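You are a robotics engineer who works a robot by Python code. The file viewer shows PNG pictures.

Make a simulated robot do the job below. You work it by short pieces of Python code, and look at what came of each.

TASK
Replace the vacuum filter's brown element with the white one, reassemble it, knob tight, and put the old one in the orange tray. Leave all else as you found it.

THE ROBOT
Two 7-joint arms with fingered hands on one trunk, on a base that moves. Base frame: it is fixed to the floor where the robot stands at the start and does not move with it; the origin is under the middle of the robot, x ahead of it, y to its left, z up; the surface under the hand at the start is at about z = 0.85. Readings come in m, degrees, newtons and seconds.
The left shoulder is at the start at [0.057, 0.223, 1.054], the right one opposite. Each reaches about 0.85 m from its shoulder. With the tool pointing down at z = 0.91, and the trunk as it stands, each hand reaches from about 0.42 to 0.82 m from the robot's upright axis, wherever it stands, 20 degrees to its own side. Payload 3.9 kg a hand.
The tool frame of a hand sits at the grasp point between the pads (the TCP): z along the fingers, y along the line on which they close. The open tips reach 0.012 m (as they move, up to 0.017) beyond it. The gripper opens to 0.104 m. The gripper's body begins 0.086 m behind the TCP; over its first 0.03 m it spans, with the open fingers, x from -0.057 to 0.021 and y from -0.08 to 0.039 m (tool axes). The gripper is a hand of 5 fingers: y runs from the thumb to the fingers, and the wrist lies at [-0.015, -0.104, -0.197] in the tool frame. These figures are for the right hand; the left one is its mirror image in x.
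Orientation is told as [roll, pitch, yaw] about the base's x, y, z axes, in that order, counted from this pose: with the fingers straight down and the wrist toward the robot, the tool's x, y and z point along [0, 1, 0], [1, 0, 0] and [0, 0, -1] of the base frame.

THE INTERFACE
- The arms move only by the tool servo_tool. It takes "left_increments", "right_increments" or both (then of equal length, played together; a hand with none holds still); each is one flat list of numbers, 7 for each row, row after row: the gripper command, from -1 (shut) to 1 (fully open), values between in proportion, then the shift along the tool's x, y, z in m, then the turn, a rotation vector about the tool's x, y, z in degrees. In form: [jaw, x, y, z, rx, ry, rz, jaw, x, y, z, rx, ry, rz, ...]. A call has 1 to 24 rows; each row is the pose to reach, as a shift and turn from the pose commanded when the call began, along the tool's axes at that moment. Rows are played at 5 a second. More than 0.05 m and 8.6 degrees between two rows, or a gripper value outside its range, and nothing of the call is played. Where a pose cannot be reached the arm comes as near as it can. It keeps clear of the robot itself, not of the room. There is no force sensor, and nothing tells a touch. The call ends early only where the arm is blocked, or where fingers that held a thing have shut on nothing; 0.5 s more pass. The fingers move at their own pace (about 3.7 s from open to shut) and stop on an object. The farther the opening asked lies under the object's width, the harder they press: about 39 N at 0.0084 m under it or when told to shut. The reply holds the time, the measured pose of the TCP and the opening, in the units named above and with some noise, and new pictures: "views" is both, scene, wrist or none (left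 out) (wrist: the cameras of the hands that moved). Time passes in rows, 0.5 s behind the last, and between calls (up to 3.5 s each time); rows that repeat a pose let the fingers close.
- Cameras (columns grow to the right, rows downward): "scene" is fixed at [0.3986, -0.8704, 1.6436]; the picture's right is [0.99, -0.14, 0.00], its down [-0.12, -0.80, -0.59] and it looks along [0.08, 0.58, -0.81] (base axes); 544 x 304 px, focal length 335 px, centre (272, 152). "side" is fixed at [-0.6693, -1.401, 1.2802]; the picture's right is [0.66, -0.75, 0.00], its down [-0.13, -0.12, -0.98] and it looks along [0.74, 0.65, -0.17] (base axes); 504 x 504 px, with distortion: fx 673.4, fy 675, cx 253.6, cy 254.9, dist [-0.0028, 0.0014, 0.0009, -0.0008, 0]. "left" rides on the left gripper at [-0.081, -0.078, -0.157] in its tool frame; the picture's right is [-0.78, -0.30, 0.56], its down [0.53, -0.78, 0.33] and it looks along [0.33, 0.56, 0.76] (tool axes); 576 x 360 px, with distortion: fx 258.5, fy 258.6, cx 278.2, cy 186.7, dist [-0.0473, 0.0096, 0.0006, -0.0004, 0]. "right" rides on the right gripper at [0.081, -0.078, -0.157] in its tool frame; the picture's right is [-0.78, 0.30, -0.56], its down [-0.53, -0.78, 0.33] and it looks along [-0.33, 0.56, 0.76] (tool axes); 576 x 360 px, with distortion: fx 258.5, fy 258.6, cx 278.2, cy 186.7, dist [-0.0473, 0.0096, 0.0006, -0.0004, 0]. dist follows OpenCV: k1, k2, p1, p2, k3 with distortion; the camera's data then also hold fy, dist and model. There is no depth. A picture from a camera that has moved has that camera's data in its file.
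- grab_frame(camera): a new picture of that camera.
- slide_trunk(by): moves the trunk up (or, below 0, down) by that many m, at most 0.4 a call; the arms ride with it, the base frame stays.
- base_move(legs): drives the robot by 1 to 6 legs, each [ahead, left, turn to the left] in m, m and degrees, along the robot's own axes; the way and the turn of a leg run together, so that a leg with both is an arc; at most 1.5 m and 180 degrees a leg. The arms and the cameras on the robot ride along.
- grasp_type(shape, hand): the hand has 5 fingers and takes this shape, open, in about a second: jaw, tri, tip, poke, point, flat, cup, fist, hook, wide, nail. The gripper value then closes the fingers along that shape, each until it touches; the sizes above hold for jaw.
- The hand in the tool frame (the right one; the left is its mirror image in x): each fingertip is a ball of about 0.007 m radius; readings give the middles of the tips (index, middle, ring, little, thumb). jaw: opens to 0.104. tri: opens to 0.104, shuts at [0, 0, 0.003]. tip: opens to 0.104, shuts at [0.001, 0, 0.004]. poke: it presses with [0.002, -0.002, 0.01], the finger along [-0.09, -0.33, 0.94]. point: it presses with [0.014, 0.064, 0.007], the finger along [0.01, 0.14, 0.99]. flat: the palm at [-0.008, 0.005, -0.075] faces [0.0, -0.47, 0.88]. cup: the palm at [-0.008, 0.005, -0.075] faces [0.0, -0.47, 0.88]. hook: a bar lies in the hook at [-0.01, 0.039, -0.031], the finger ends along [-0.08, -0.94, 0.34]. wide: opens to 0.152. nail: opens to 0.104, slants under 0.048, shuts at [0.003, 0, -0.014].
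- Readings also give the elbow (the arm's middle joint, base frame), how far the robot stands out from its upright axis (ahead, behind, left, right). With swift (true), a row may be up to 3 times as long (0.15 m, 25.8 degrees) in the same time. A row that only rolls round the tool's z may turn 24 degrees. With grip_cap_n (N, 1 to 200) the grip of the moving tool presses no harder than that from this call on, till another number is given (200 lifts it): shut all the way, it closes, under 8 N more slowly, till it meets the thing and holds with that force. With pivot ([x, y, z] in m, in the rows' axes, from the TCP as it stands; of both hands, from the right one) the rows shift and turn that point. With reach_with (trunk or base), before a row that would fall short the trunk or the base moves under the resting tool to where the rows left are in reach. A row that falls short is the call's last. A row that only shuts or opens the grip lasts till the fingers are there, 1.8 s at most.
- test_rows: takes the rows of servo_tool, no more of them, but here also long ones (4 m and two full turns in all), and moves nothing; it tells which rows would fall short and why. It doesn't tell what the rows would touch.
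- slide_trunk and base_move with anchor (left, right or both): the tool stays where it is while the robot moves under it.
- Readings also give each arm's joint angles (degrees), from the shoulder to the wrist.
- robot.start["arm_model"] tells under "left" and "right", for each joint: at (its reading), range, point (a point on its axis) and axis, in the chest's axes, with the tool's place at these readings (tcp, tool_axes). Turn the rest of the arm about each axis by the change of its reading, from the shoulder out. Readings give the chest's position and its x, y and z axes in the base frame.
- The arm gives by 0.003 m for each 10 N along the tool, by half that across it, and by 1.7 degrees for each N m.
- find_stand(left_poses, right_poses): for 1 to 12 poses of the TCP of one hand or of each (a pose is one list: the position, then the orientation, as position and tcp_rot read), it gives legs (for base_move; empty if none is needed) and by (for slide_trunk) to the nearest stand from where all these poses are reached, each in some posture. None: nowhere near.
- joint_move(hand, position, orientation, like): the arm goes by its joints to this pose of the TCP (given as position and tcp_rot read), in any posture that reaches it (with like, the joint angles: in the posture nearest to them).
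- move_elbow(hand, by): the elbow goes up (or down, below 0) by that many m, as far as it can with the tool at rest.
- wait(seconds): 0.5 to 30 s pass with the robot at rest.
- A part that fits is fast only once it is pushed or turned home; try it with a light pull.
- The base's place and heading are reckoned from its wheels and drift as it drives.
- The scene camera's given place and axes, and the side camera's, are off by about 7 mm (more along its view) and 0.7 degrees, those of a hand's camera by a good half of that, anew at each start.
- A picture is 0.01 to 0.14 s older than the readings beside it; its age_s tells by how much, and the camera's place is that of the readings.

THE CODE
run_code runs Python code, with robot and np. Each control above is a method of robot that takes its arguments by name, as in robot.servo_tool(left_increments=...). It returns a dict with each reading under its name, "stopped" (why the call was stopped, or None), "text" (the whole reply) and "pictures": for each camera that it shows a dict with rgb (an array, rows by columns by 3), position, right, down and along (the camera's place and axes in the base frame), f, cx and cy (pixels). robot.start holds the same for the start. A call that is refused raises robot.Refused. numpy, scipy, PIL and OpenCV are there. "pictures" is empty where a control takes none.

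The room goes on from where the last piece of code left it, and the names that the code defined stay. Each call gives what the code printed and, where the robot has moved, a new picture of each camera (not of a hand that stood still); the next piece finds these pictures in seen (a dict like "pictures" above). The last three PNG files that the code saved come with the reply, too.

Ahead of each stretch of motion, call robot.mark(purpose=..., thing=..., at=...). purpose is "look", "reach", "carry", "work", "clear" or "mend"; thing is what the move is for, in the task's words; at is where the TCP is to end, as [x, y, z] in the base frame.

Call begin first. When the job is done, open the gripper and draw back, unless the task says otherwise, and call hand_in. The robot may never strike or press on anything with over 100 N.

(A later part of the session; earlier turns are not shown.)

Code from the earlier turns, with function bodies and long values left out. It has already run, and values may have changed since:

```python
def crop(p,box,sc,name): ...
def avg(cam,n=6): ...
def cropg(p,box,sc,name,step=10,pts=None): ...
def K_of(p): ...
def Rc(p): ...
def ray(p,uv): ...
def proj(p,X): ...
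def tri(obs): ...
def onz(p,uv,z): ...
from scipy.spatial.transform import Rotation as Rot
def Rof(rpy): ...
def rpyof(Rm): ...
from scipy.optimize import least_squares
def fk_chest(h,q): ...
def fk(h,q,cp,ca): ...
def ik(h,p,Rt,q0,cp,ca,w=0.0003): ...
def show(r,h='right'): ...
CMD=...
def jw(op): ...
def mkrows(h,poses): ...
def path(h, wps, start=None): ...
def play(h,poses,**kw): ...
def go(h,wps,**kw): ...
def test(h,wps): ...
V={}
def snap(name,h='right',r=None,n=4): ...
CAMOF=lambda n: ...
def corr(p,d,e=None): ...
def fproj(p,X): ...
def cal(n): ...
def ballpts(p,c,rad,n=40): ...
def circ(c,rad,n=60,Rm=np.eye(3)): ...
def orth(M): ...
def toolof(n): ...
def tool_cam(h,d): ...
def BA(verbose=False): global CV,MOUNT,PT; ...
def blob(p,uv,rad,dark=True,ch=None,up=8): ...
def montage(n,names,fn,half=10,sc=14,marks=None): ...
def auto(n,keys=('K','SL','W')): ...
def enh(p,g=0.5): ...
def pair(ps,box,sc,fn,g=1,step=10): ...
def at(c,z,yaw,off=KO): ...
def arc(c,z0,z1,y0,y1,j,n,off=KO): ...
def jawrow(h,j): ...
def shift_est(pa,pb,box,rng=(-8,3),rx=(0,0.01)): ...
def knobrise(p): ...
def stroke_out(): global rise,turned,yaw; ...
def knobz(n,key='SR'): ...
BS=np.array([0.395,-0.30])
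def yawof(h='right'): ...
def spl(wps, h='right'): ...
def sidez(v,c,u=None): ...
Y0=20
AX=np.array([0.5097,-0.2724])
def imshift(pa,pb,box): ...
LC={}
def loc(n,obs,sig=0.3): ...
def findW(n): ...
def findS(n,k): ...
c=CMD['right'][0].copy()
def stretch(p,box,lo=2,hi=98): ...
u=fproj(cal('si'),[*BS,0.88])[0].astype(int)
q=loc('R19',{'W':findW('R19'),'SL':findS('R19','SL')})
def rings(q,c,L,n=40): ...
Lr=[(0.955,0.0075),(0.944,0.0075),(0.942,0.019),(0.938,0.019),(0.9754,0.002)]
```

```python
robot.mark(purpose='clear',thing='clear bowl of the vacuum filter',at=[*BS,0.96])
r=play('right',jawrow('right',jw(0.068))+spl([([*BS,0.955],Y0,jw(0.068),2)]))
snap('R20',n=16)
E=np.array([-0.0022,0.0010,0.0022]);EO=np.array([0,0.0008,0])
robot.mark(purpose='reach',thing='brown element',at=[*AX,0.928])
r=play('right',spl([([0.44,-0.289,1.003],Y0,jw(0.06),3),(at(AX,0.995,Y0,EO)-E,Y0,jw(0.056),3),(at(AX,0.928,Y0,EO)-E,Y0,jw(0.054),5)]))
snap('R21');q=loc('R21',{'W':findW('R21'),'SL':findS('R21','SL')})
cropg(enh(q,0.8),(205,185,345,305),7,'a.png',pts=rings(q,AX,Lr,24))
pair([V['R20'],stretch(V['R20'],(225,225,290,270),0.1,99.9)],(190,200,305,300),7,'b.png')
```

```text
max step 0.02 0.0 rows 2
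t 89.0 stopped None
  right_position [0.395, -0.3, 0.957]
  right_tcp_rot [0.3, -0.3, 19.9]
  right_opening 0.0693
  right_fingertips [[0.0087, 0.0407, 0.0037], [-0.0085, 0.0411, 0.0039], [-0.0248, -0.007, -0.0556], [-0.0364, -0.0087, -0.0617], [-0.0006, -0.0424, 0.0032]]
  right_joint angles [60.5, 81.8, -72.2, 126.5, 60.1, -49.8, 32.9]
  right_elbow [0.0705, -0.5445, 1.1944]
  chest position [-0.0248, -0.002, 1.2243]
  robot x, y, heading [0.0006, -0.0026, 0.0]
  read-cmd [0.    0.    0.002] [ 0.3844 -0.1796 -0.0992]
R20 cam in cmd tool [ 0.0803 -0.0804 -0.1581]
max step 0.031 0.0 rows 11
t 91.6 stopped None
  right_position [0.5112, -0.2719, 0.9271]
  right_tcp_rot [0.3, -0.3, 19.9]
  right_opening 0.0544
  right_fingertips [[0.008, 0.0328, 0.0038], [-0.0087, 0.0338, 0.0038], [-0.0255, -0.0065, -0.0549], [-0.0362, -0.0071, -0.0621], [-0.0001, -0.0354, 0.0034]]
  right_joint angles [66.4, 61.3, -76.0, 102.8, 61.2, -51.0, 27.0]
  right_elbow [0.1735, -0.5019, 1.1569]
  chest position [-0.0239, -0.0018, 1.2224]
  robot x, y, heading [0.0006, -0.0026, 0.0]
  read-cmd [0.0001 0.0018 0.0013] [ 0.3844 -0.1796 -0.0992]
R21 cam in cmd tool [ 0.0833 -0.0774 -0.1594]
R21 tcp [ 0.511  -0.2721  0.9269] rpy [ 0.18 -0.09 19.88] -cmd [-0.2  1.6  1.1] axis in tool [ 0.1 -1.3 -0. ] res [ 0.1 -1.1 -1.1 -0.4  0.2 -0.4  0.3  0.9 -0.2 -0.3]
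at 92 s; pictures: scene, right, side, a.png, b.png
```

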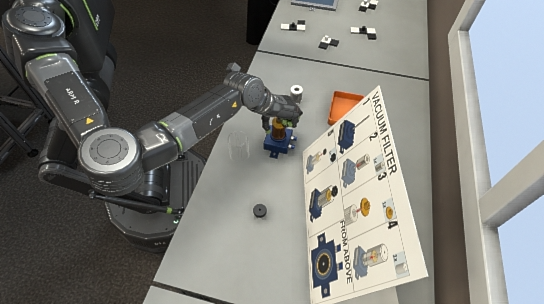

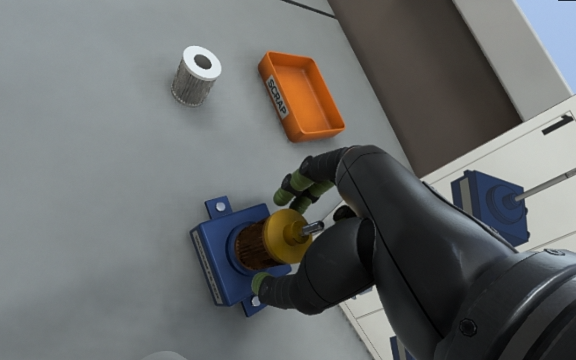

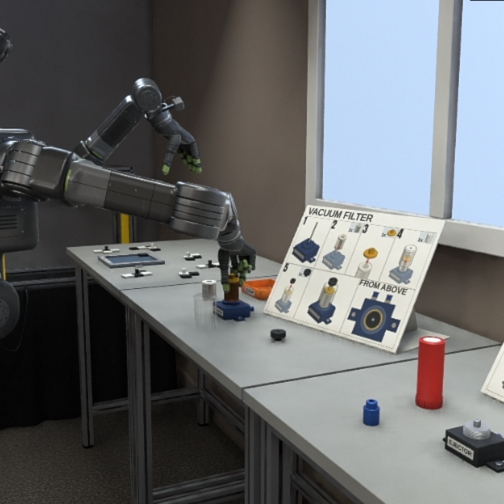

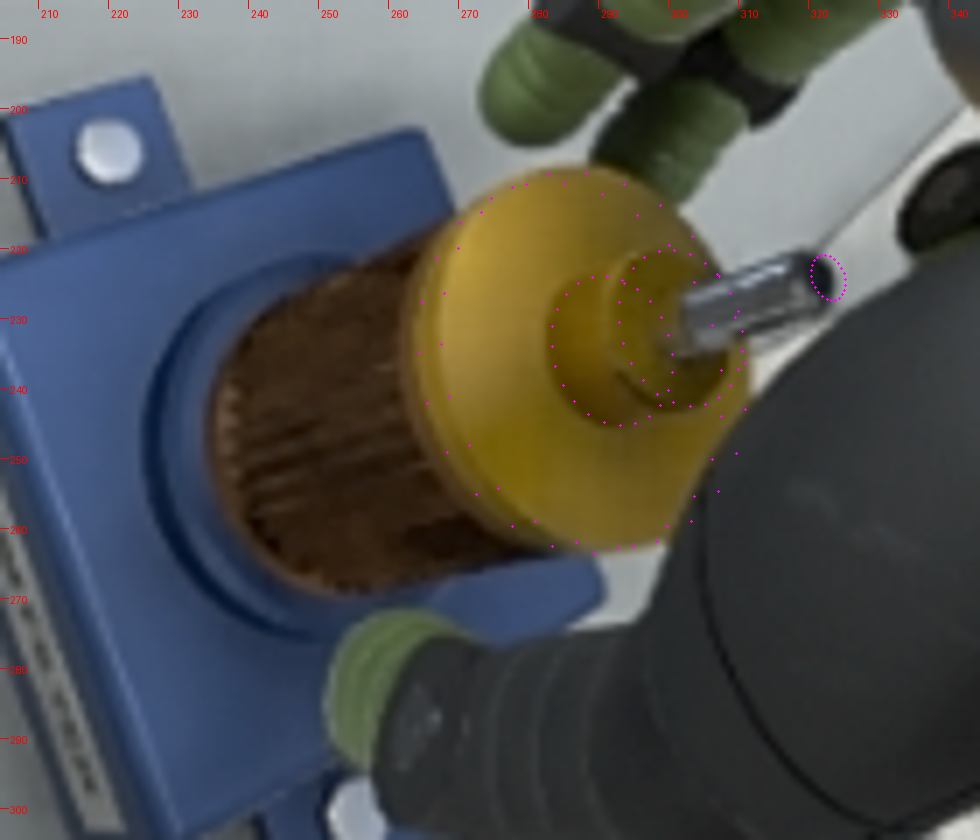

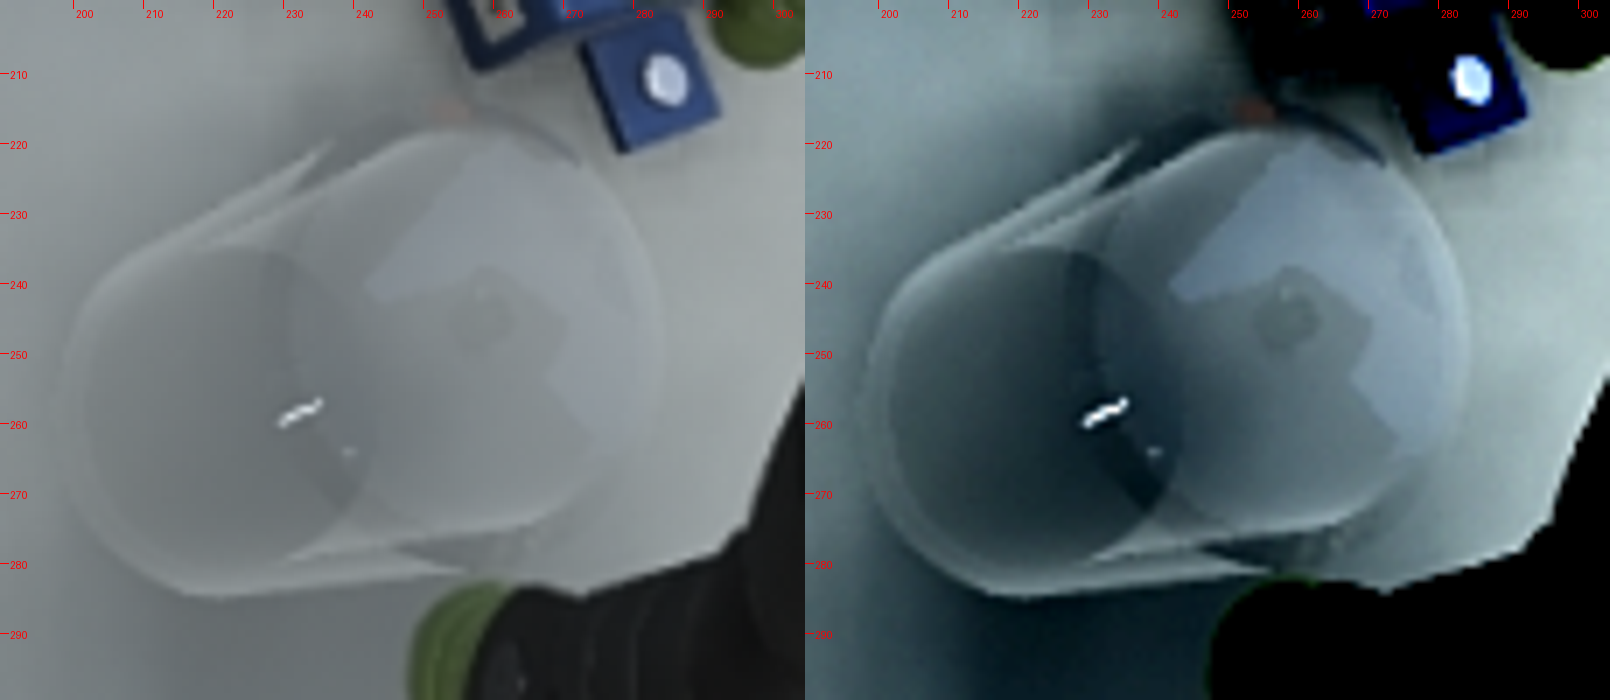

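```python
c=CMD['right'][0]+CMD['right'][1]@[0,-0.001,0]
r=play('right',[(c,CMD['right'][1],jw(0.044)),(c,CMD['right'][1],-1)],grip_cap_n=12)
snap('R22');q=loc('R22',{'W':findW('R22'),'SL':findS('R22','SL')})
CS=np.array([0.47,-0.395])
robot.mark(purpose='carry',thing='brown element',at=[*CS,0.889])
r=play('right',spl([(c+[0,0,0.02],Y0,-1,4)]))
snap('R23');q=loc('R23',{'W':findW('R23'),'SL':findS('R23','SL')});V['si23']=avg('side',8)
pair([V['R22'],V['R23']],(205,195,335,290),6,'a.png',0.8)
pair([V['si15'],V['si23']],(205,245,260,320),11,'b.png')
```

```text
t 93.6 stopped None
  right_position [0.5095, -0.2719, 0.927]
  right_tcp_rot [0.3, -0.3, 19.9]
  right_opening 0.0302
  right_fingertips [[0.009, 0.0219, 0.0044], [-0.009, 0.0208, 0.0052], [-0.0255, -0.0071, -0.0591], [-0.0351, -0.0087, -0.0645], [0.0004, -0.0241, 0.0037]]
  right_joint angles [66.3, 61.5, -76.0, 103.1, 61.2, -50.9, 27.0]
  right_elbow [0.1741, -0.5026, 1.1584]
  chest position [-0.0242, -0.0017, 1.2224]
  robot x, y, heading [0.0006, -0.0026, 0.0]
  read-cmd [-0.0007  0.0021  0.0012] [ 0.3844 -0.1796 -0.0992]
R22 cam in cmd tool [ 0.0832 -0.0773 -0.1583]
R22 tcp [ 0.5096 -0.2723  0.9265] rpy [ 0.18 -0.17 19.88] -cmd [-0.6  1.7  0.7] axis in tool [-0.1  0.  -0. ] res [-0.4 -1.3 -0.9 -0.4  0.2 -0.2  0.2  0.6 -0.1  0.2]
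max step 0.005 0.0 rows 4
t 94.9 stopped None
  right_position [0.5091, -0.2727, 0.9472]
  right_tcp_rot [0.2, -0.3, 19.9]
  right_opening 0.0295
  right_fingertips [[0.009, 0.0219, 0.0044], [-0.009, 0.0208, 0.0052], [-0.0243, -0.0046, -0.0654], [-0.0365, -0.0062, -0.0707], [0.0004, -0.0241, 0.0037]]
  right_joint angles [68.1, 62.2, -74.8, 104.3, 63.1, -53.5, 26.5]
  right_elbow [0.1713, -0.505, 1.1634]
  chest position [-0.0241, -0.0017, 1.2224]
  robot x, y, heading [0.0006, -0.0026, 0.0]
  read-cmd [-0.0011  0.0013  0.0014] [ 0.2904 -0.2138 -0.0995]
R23 cam in cmd tool [ 0.081  -0.0798 -0.1591]
R23 tcp [ 0.5089 -0.2729  0.9473] rpy [ 0.17 -0.2  19.9 ] -cmd [-1.3  1.2  1.5] axis in tool [0.1 0.9 0. ] res [ 0.   0.9 -0.3  0.   0.   0.2 -0.2  0.3 -0.1 -0.6]
at 95 s; pictures: scene, right, side, a.png, b.png
```

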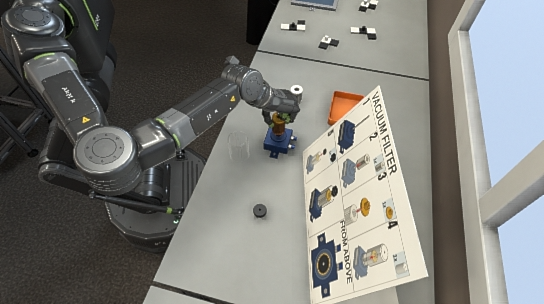

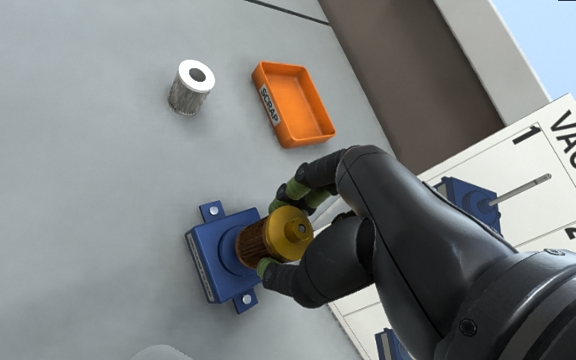

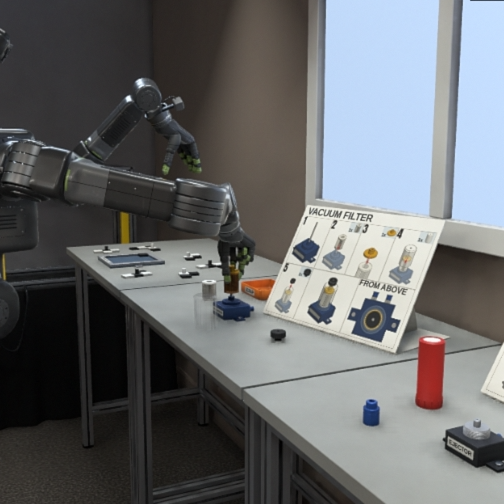

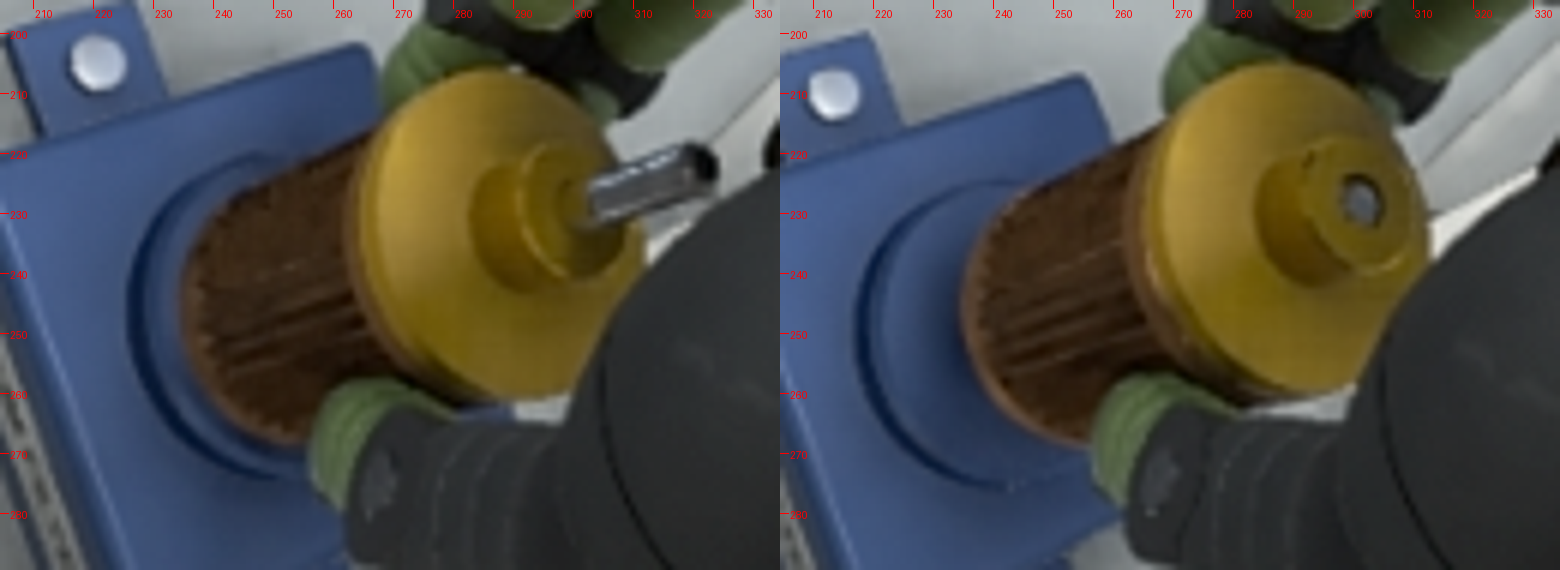

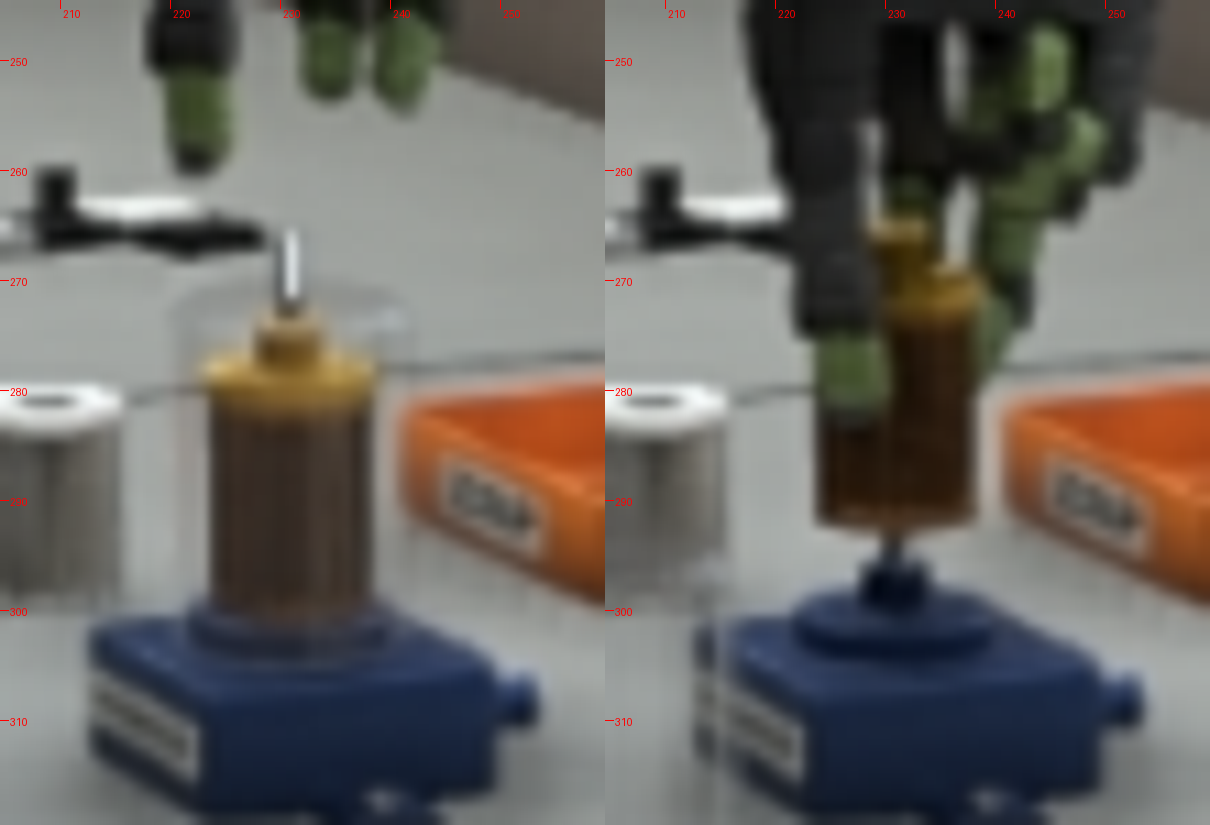

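```python
r=play('right',spl([(c+[0.0005,0,0.042],Y0,-1,3),(c+[0.0005,0,0.100],Y0,-1,3),([0.497,-0.315,1.028],Y0,-1,4),([CS[0]+0.001,CS[1]+0.004,0.96],Y0,-1,5),([*CS,0.897],Y0,-1,3),([*CS,0.8862],Y0,-1,3)]))
snap('R24');V['si24']=avg('side',8)
pair([V['R23'],V['R24']],(205,195,335,290),6,'a.png',0.8)
u=fproj(cal('si'),[*CS,0.87])[0].astype(int)
cropg(V['si24'],(u[0]-50,u[1]-55,u[0]+25,u[1]+25),11,'b.png',pts=fproj(cal('si'),circ([CS[0]-0.001,CS[1]+0.001,0.85],0.018,16)))
```

```text
max step 0.026 0.0 rows 21
t 99.6 stopped None
  right_position [0.4694, -0.395, 0.8888]
  right_tcp_rot [0.2, -0.3, 19.9]
  right_opening 0.0295
  right_fingertips [[0.009, 0.0219, 0.0044], [-0.0077, 0.0211, 0.0039], [-0.0252, -0.0042, -0.065], [-0.0365, -0.0062, -0.0707], [0.0004, -0.0241, 0.0037]]
  right_joint angles [61.7, 76.0, -80.0, 98.0, 77.4, -35.9, 4.7]
  right_elbow [0.1004, -0.5355, 1.1799]
  chest position [-0.0244, -0.0022, 1.2226]
  robot x, y, heading [0.0006, -0.0026, 0.0]
  read-cmd [-0.0006  0.      0.0026] [ 0.2904 -0.2138 -0.0995]
R24 cam in cmd tool [ 0.0802 -0.0781 -0.1596]
at 100 s; pictures: scene, right, side, a.png, b.png
```

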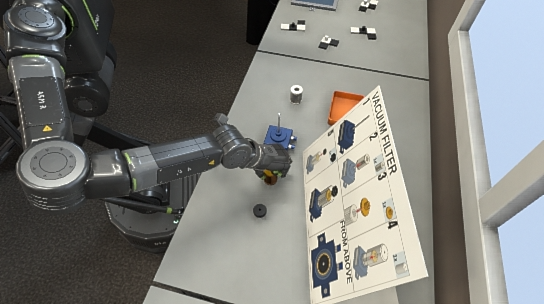

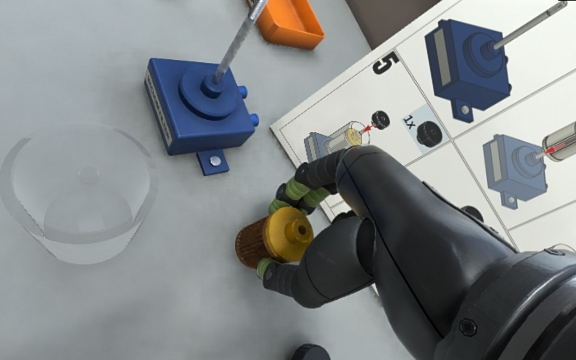

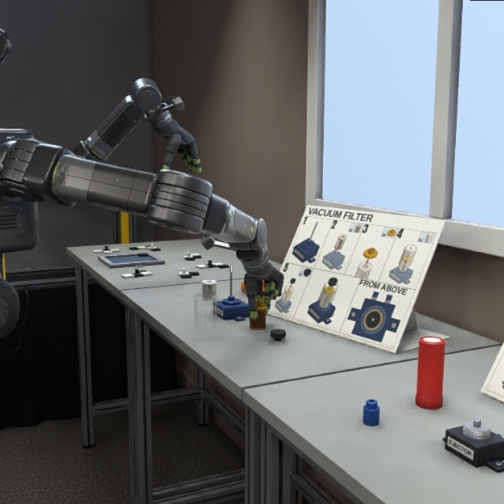

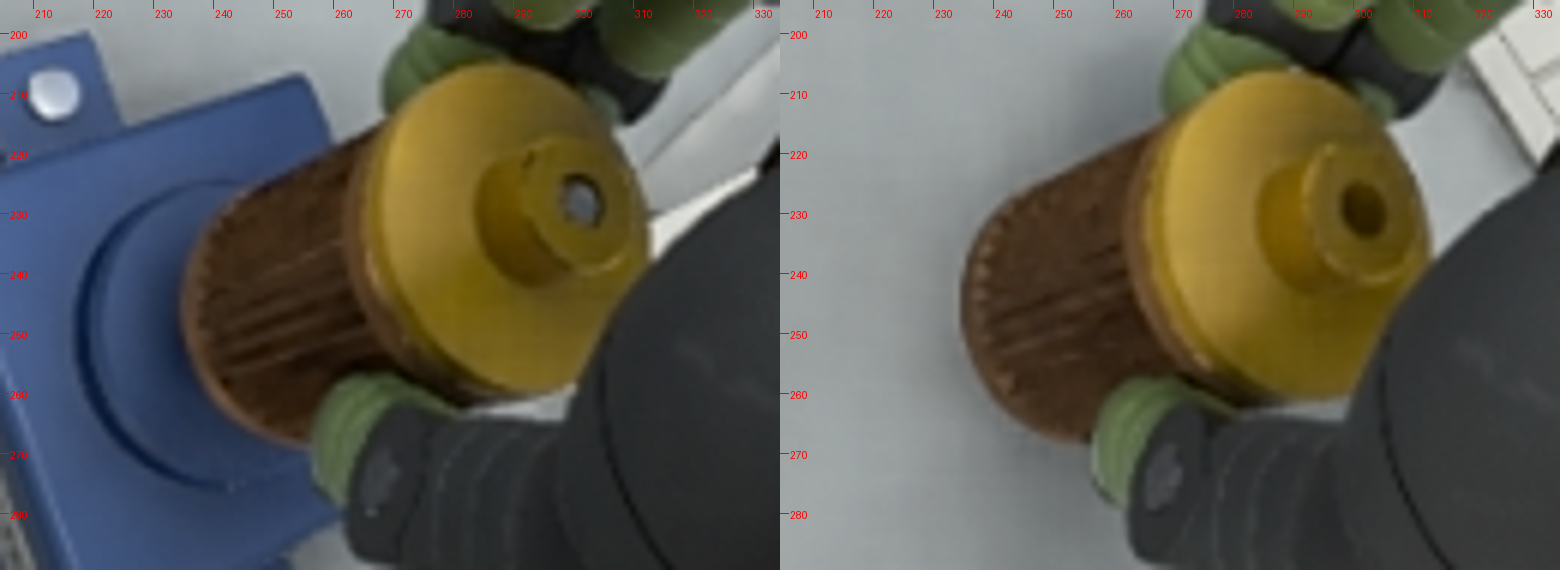

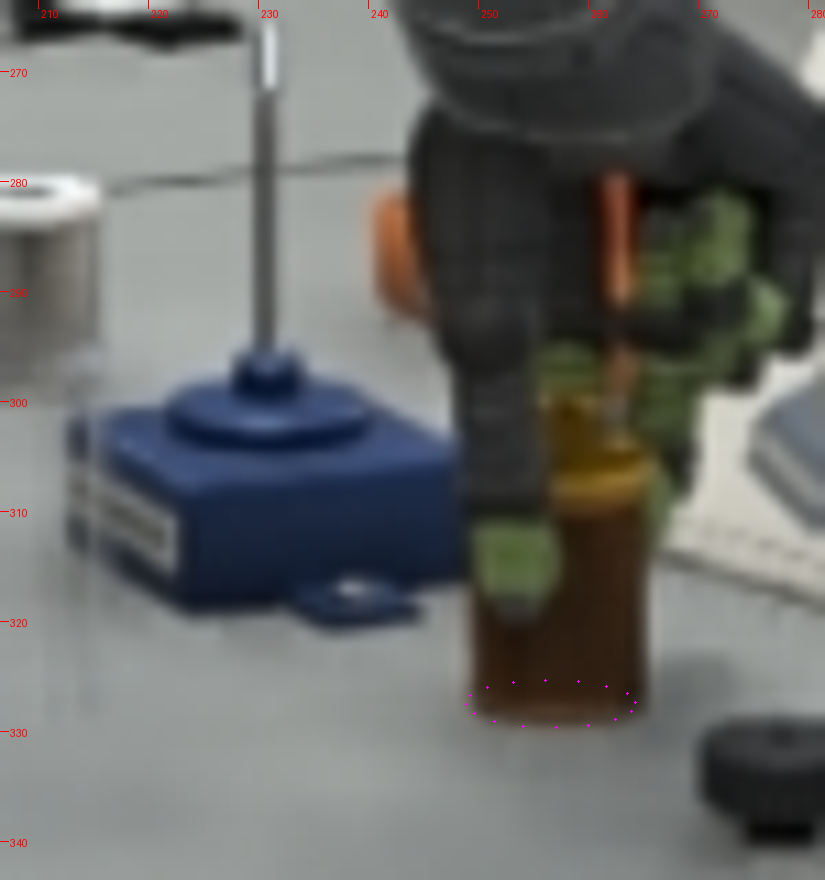

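```python
robot.mark(purpose='clear',thing='brown element',at=[*CS,0.94])
r=play('right',jawrow('right',jw(0.056))+spl([([*CS,0.94],Y0,jw(0.056),3)]))
snap('R25')
Wc=PT['W'][:2].copy();E=np.array([-0.0005,0.0012,0.0015]);EO=np.array([0,0,0.])
robot.mark(purpose='reach',thing='white element',at=[*Wc,0.889])
w=spl([([0.505,-0.33,1.005],Y0,jw(0.056),3),([0.56,-0.20,1.0],Y0,jw(0.056),4),(at(Wc,0.928,Y0,EO)-E,Y0,jw(0.056),5),(at(Wc,0.8885,Y0,EO)-E,Y0,jw(0.054),3)])
print(robot.test_rows(right_increments=mkrows('right',w))['text'])
r=play('right',w)
snap('R26');q=loc('R26',{'W':findW('R26')})
print('W in tool',q['Rt'].T@(PT['W']-q['tcp']))
cropg(q,(205,185,345,305),7,'a.png',pts=rings(q,Wc,[(0.8984,0.018),(0.8984,0.0085),(0.8495,0.018)],24))
cropg(V['R25'],(150,30,330,290),4,'b.png')
```

```text
max step 0.018 0.0 rows 3
t 101.9 stopped None
  right_position [0.469, -0.3958, 0.9399]
  right_tcp_rot [0.2, -0.3, 19.9]
  right_opening 0.0556
  right_fingertips [[0.0088, 0.0342, 0.0046], [-0.0081, 0.0348, 0.0043], [-0.0247, -0.0074, -0.056], [-0.0354, -0.008, -0.0617], [0.0005, -0.0358, 0.0034]]
  right_joint angles [65.7, 78.4, -76.1, 101.4, 80.4, -43.4, 4.3]
  right_elbow [0.0923, -0.5422, 1.1906]
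  chest position [-0.0254, -0.0026, 1.2239]
  robot x, y, heading [0.0006, -0.0026, 0.0]
  read-cmd [-0.001  -0.0008 -0.0001] [ 0.2904 -0.2138 -0.0995]
R25 cam in cmd tool [ 0.082  -0.0794 -0.1579]
max step 0.039 0.0 rows 15
every row is in reach
right fingertips at the last pose, as now bent (base frame): [[0.623, -0.088, 0.885], [0.629, -0.104, 0.885], [0.595, -0.134, 0.945], [0.598, -0.145, 0.951], [0.559, -0.121, 0.886]]
t 105.3 stopped None
  right_position [0.5928, -0.1086, 0.8899]
  right_tcp_rot [0.2, -0.3, 19.9]
  right_opening 0.054
  right_fingertips [[0.0088, 0.0349, 0.0043], [-0.0078, 0.034, 0.0039], [-0.0247, -0.0074, -0.056], [-0.0354, -0.008, -0.0617], [-0.0001, -0.0349, 0.0031]]
  right_joint angles [68.6, 30.6, -79.8, 80.8, 50.1, -54.0, 37.0]
  right_elbow [0.2847, -0.3741, 1.116]
  chest position [-0.0226, -0.0004, 1.2239]
  robot x, y, heading [0.0006, -0.0026, 0.0]
  read-cmd [-0.0014  0.001   0.0029] [ 0.2904 -0.2138 -0.0995]
R26 cam in cmd tool [ 0.0817 -0.0807 -0.1593]
R26 tcp [ 0.5918 -0.1086  0.8892] rpy [ 0.16 -0.15 19.93] -cmd [-2.4  1.1  2.2] axis in tool [-126.  -133.    -0.7] res [-0.5  0.6 -0.6 -0.  -0.   0.  -0.4 -0. ]
W in tool [-0.0005  0.0019 -0.0093]
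at 105 s; pictures: scene, right, side, a.png, b.png
```

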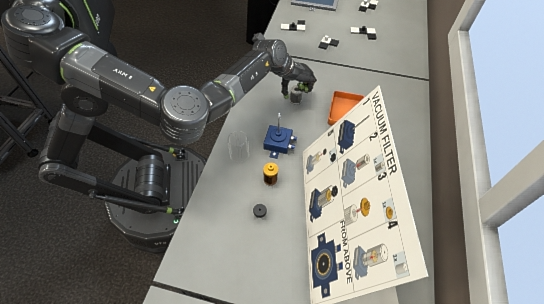

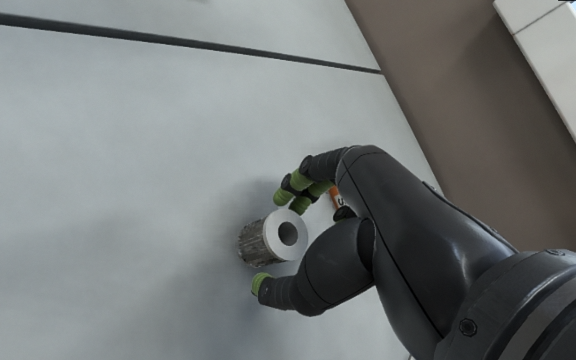

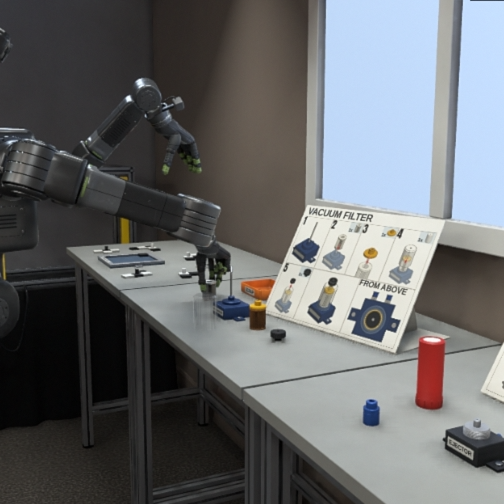

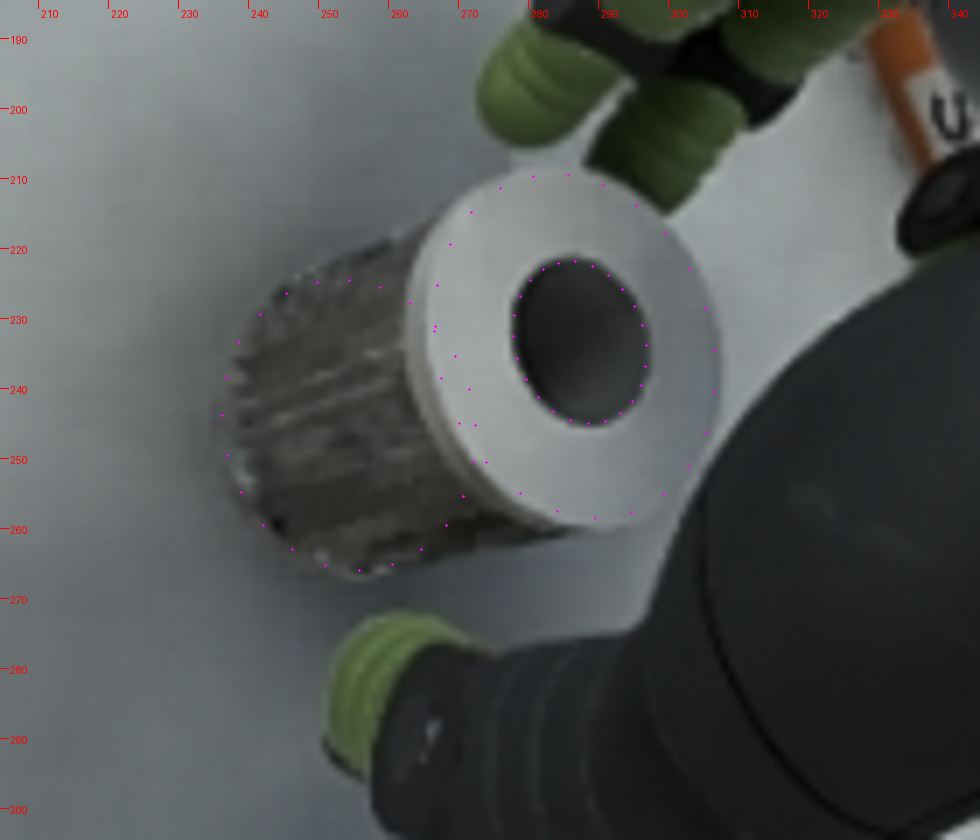

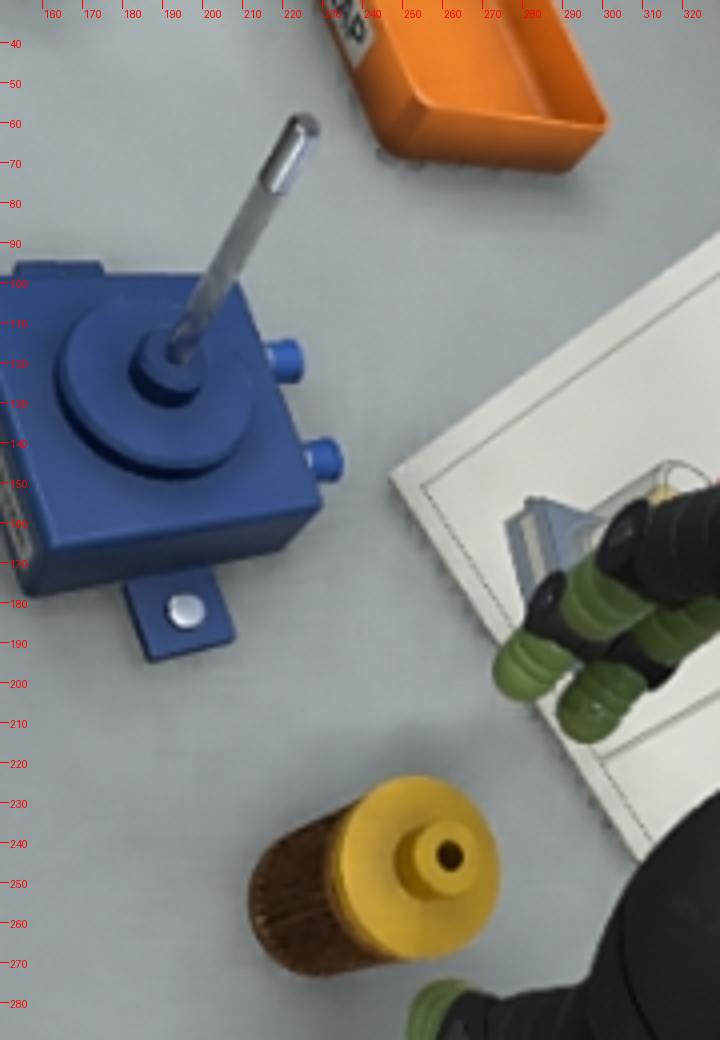

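```python
c=CMD['right'][0]+CMD['right'][1]@[-0.0005,0.002,0]
r=play('right',[(c,CMD['right'][1],jw(0.044)),(c,CMD['right'][1],-1)],grip_cap_n=12)
snap('R27')
robot.mark(purpose='carry',thing='white element',at=[*AX,0.928])
E=np.array([-0.0012,0.0010,0.0017])
r=play('right',spl([(c+[0,-0.003,0.03],Y0,-1,2),([0.555,-0.19,1.025],Y0,-1,4),(at(AX,1.025,Y0,EO)-E,Y0,-1,4)]))
snap('R28');V['si28']=avg('side',8)
q=loc('R28',{'SL':findS('R28','SL'),'SR':findS('R28','SR')})
pair([V['R27'],V['R28']],(195,195,325,290),6,'a.png',0.8)
pair([V['si24'],V['si28']],(205,232,260,312),11,'b.png')
```

```text
t 107.2 stopped None
  right_position [0.5948, -0.1088, 0.8909]
  right_tcp_rot [0.3, -0.3, 19.9]
  right_opening 0.0301
  right_fingertips [[0.0088, 0.0209, 0.0041], [-0.0086, 0.021, 0.0034], [-0.0251, -0.0067, -0.0607], [-0.0364, -0.0081, -0.0667], [0.0005, -0.0236, 0.003]]
  right_joint angles [68.7, 30.4, -79.7, 80.2, 50.4, -53.9, 36.7]
  right_elbow [0.2865, -0.3712, 1.1174]
  chest position [-0.0227, -0.0003, 1.2239]
  robot x, y, heading [0.0006, -0.0026, 0.0]
  read-cmd [-0.0014  0.0006  0.0039] [ 0.3844 -0.1796 -0.0992]
R27 cam in cmd tool [ 0.0825 -0.0802 -0.1598]
max step 0.043 0.0 rows 10
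t 109.7 stopped None
  right_position [0.5108, -0.2734, 1.0242]
  right_tcp_rot [0.3, -0.4, 19.9]
  right_opening 0.0298
  right_fingertips [[0.0088, 0.0209, 0.0041], [-0.0086, 0.021, 0.0034], [-0.0248, -0.0048, -0.0655], [-0.0369, -0.0053, -0.0704], [0.0005, -0.0253, 0.0025]]
  right_joint angles [76.5, 62.7, -71.8, 105.6, 70.6, -62.5, 24.4]
  right_elbow [0.1748, -0.5037, 1.1898]
  chest position [-0.0248, -0.002, 1.225]
  robot x, y, heading [0.0006, -0.0026, 0.0]
  read-cmd [-0.0001  0.      0.0009] [ 0.4185 -0.2736 -0.099 ]
R28 cam in cmd tool [ 0.0797 -0.0794 -0.1601]
R28 tcp [ 0.5099 -0.2739  1.0254] rpy [ 0.27 -0.21 19.98] -cmd [-1.  -0.5  2.1] axis in tool [1.5 0.3 0. ] res [-0.9 -0.3  0.3 -0.2  0.4  0.  -0.5 -0.8  0.4  1.2]
at 110 s; pictures: scene, right, side, a.png, b.png
```

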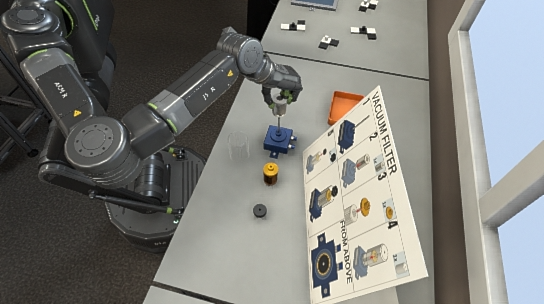

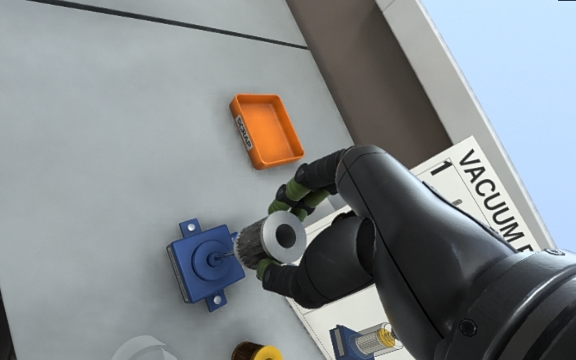

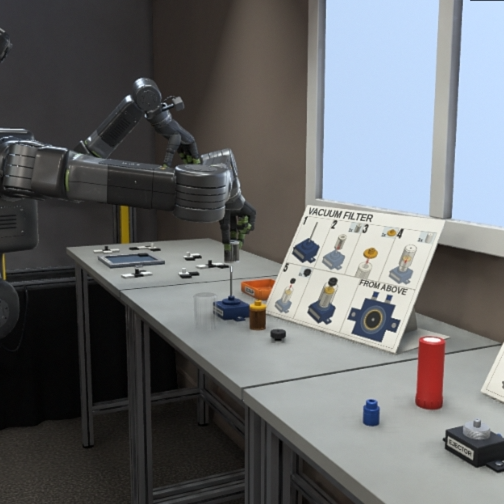

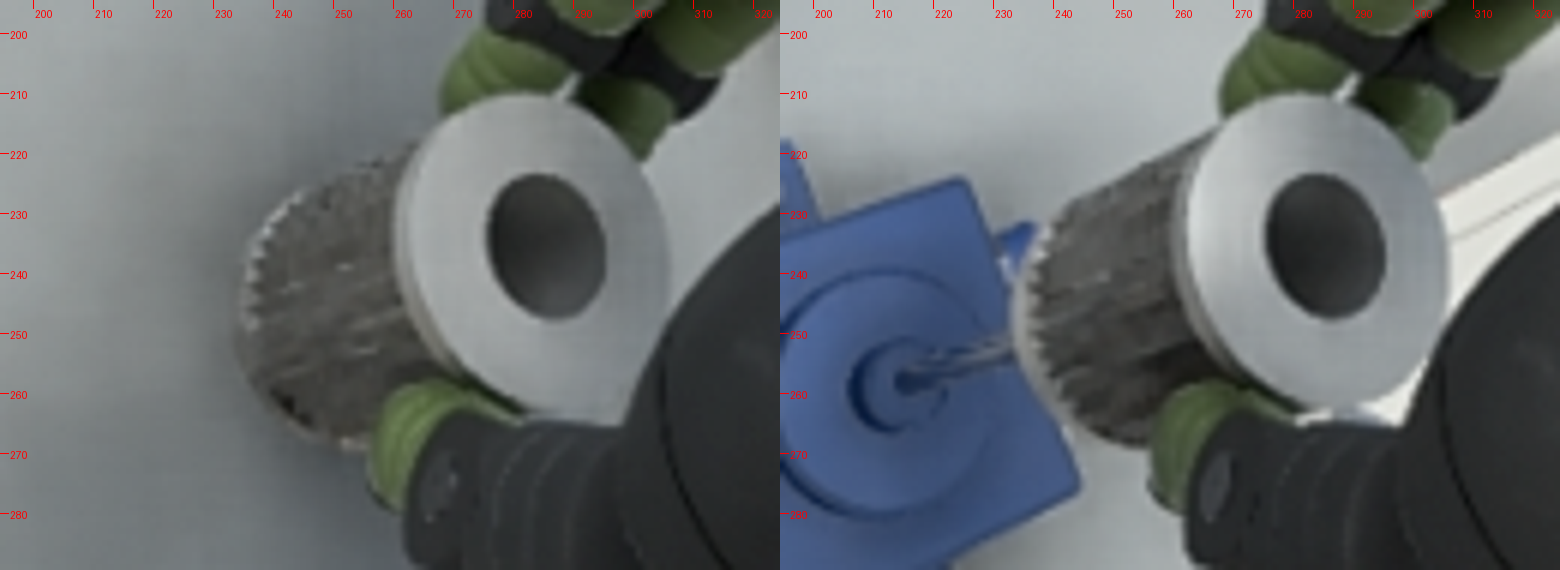

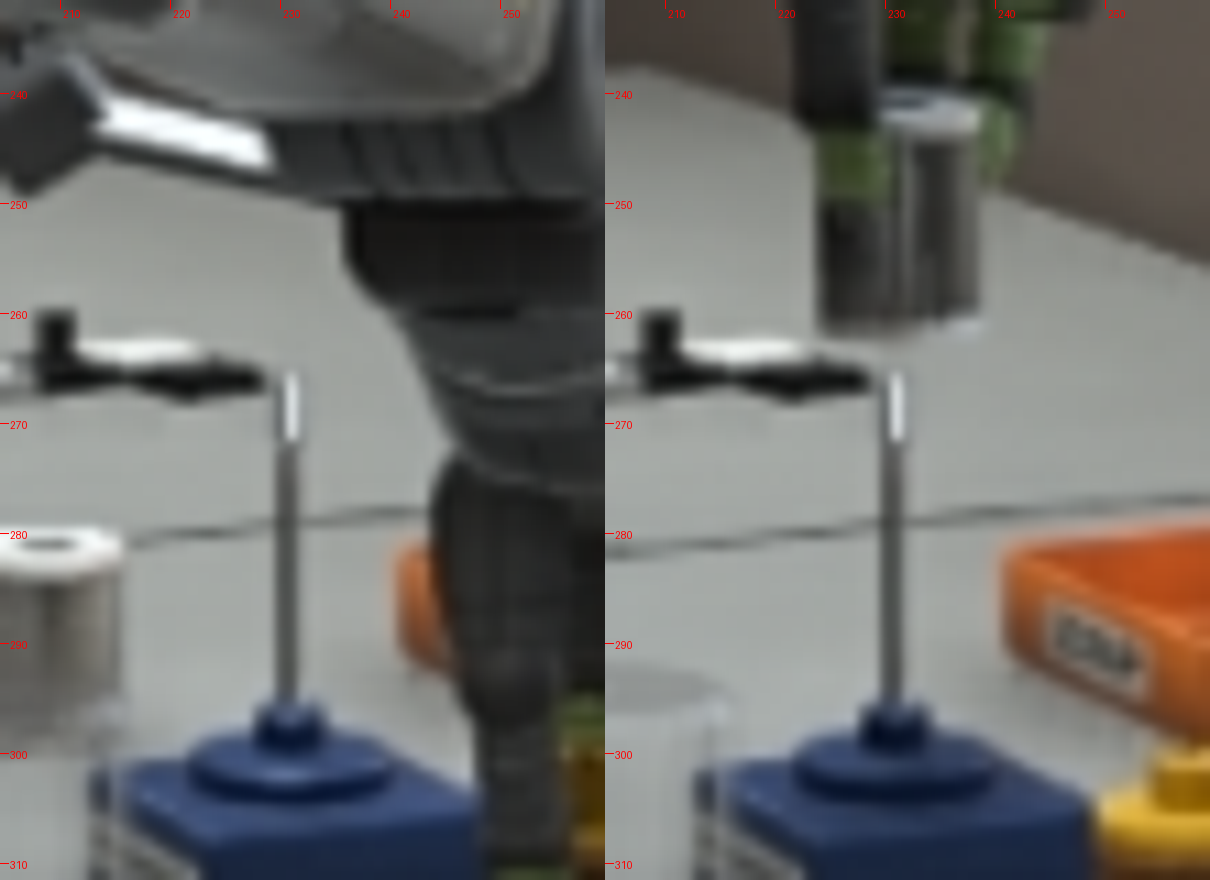

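```python
c=CMD['right'][0]+[0,0.0003,0]
r=play('right',spl([([c[0],c[1],1.005],Y0,-1,2),([c[0],c[1],0.9415],Y0,-1,4)]))
snap('R29');V['si29']=avg('side',8)
q=loc('R29',{'SL':findS('R29','SL'),'SR':findS('R29','SR')})
uv,_=blob(q,(285.5,235.5),17);print(uv,blob(V['R28'],(285.5,235.5),17))
zt=q['tcp'][2]+0.0085
print(onz(q,blob(V['R28'],(285.5,235.5),17)[0],zt)[:2]-AX)
cropg(enh(q,.8),(205,195,325,295),9,'a.png',pts=rings(q,AX,[(zt,0.0187),(zt,0.0087),(zt-0.049,0.0187),(0.9754,0.002),(0.888,0.0225)],36))
pair([V['si23'],V['si29']],(205,250,260,312),11,'b.png')
```

```text
max step 0.019 0.0 rows 6
t 111.3 stopped None
  right_position [0.5096, -0.271, 0.9416]
  right_tcp_rot [0.3, -0.3, 19.9]
  right_opening 0.0298
  right_fingertips [[0.0088, 0.0209, 0.0041], [-0.0086, 0.021, 0.0034], [-0.0248, -0.0048, -0.0655], [-0.0369, -0.0053, -0.0704], [0.0005, -0.0253, 0.0025]]
  right_joint angles [67.2, 61.8, -74.5, 104.0, 62.4, -53.1, 26.7]
  right_elbow [0.1722, -0.5038, 1.163]
  chest position [-0.0248, -0.0022, 1.2228]
  robot x, y, heading [0.0006, -0.0026, 0.0]
  read-cmd [-0.0013  0.0021  0.0001] [ 0.3844 -0.1796 -0.0992]
R29 cam in cmd tool [ 0.0831 -0.0786 -0.1583]
R29 tcp [ 0.5089 -0.2717  0.9424] rpy [ 0.24 -0.15 19.89] -cmd [-2.   1.4  0.9] axis in tool [-1.   0.5 -0. ] res [-1.2 -1.5  0.6 -0.5  0.3  0.2 -0.8 -0.3  1.1  1. ]
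(np.float64(288.8), np.float64(233.02)) ((np.float64(285.46), np.float64(235.53)), np.float64(11.197066866846896))
[-0.0011  0.0008]
at 111 s; pictures: scene, right, side, a.png, b.png
```

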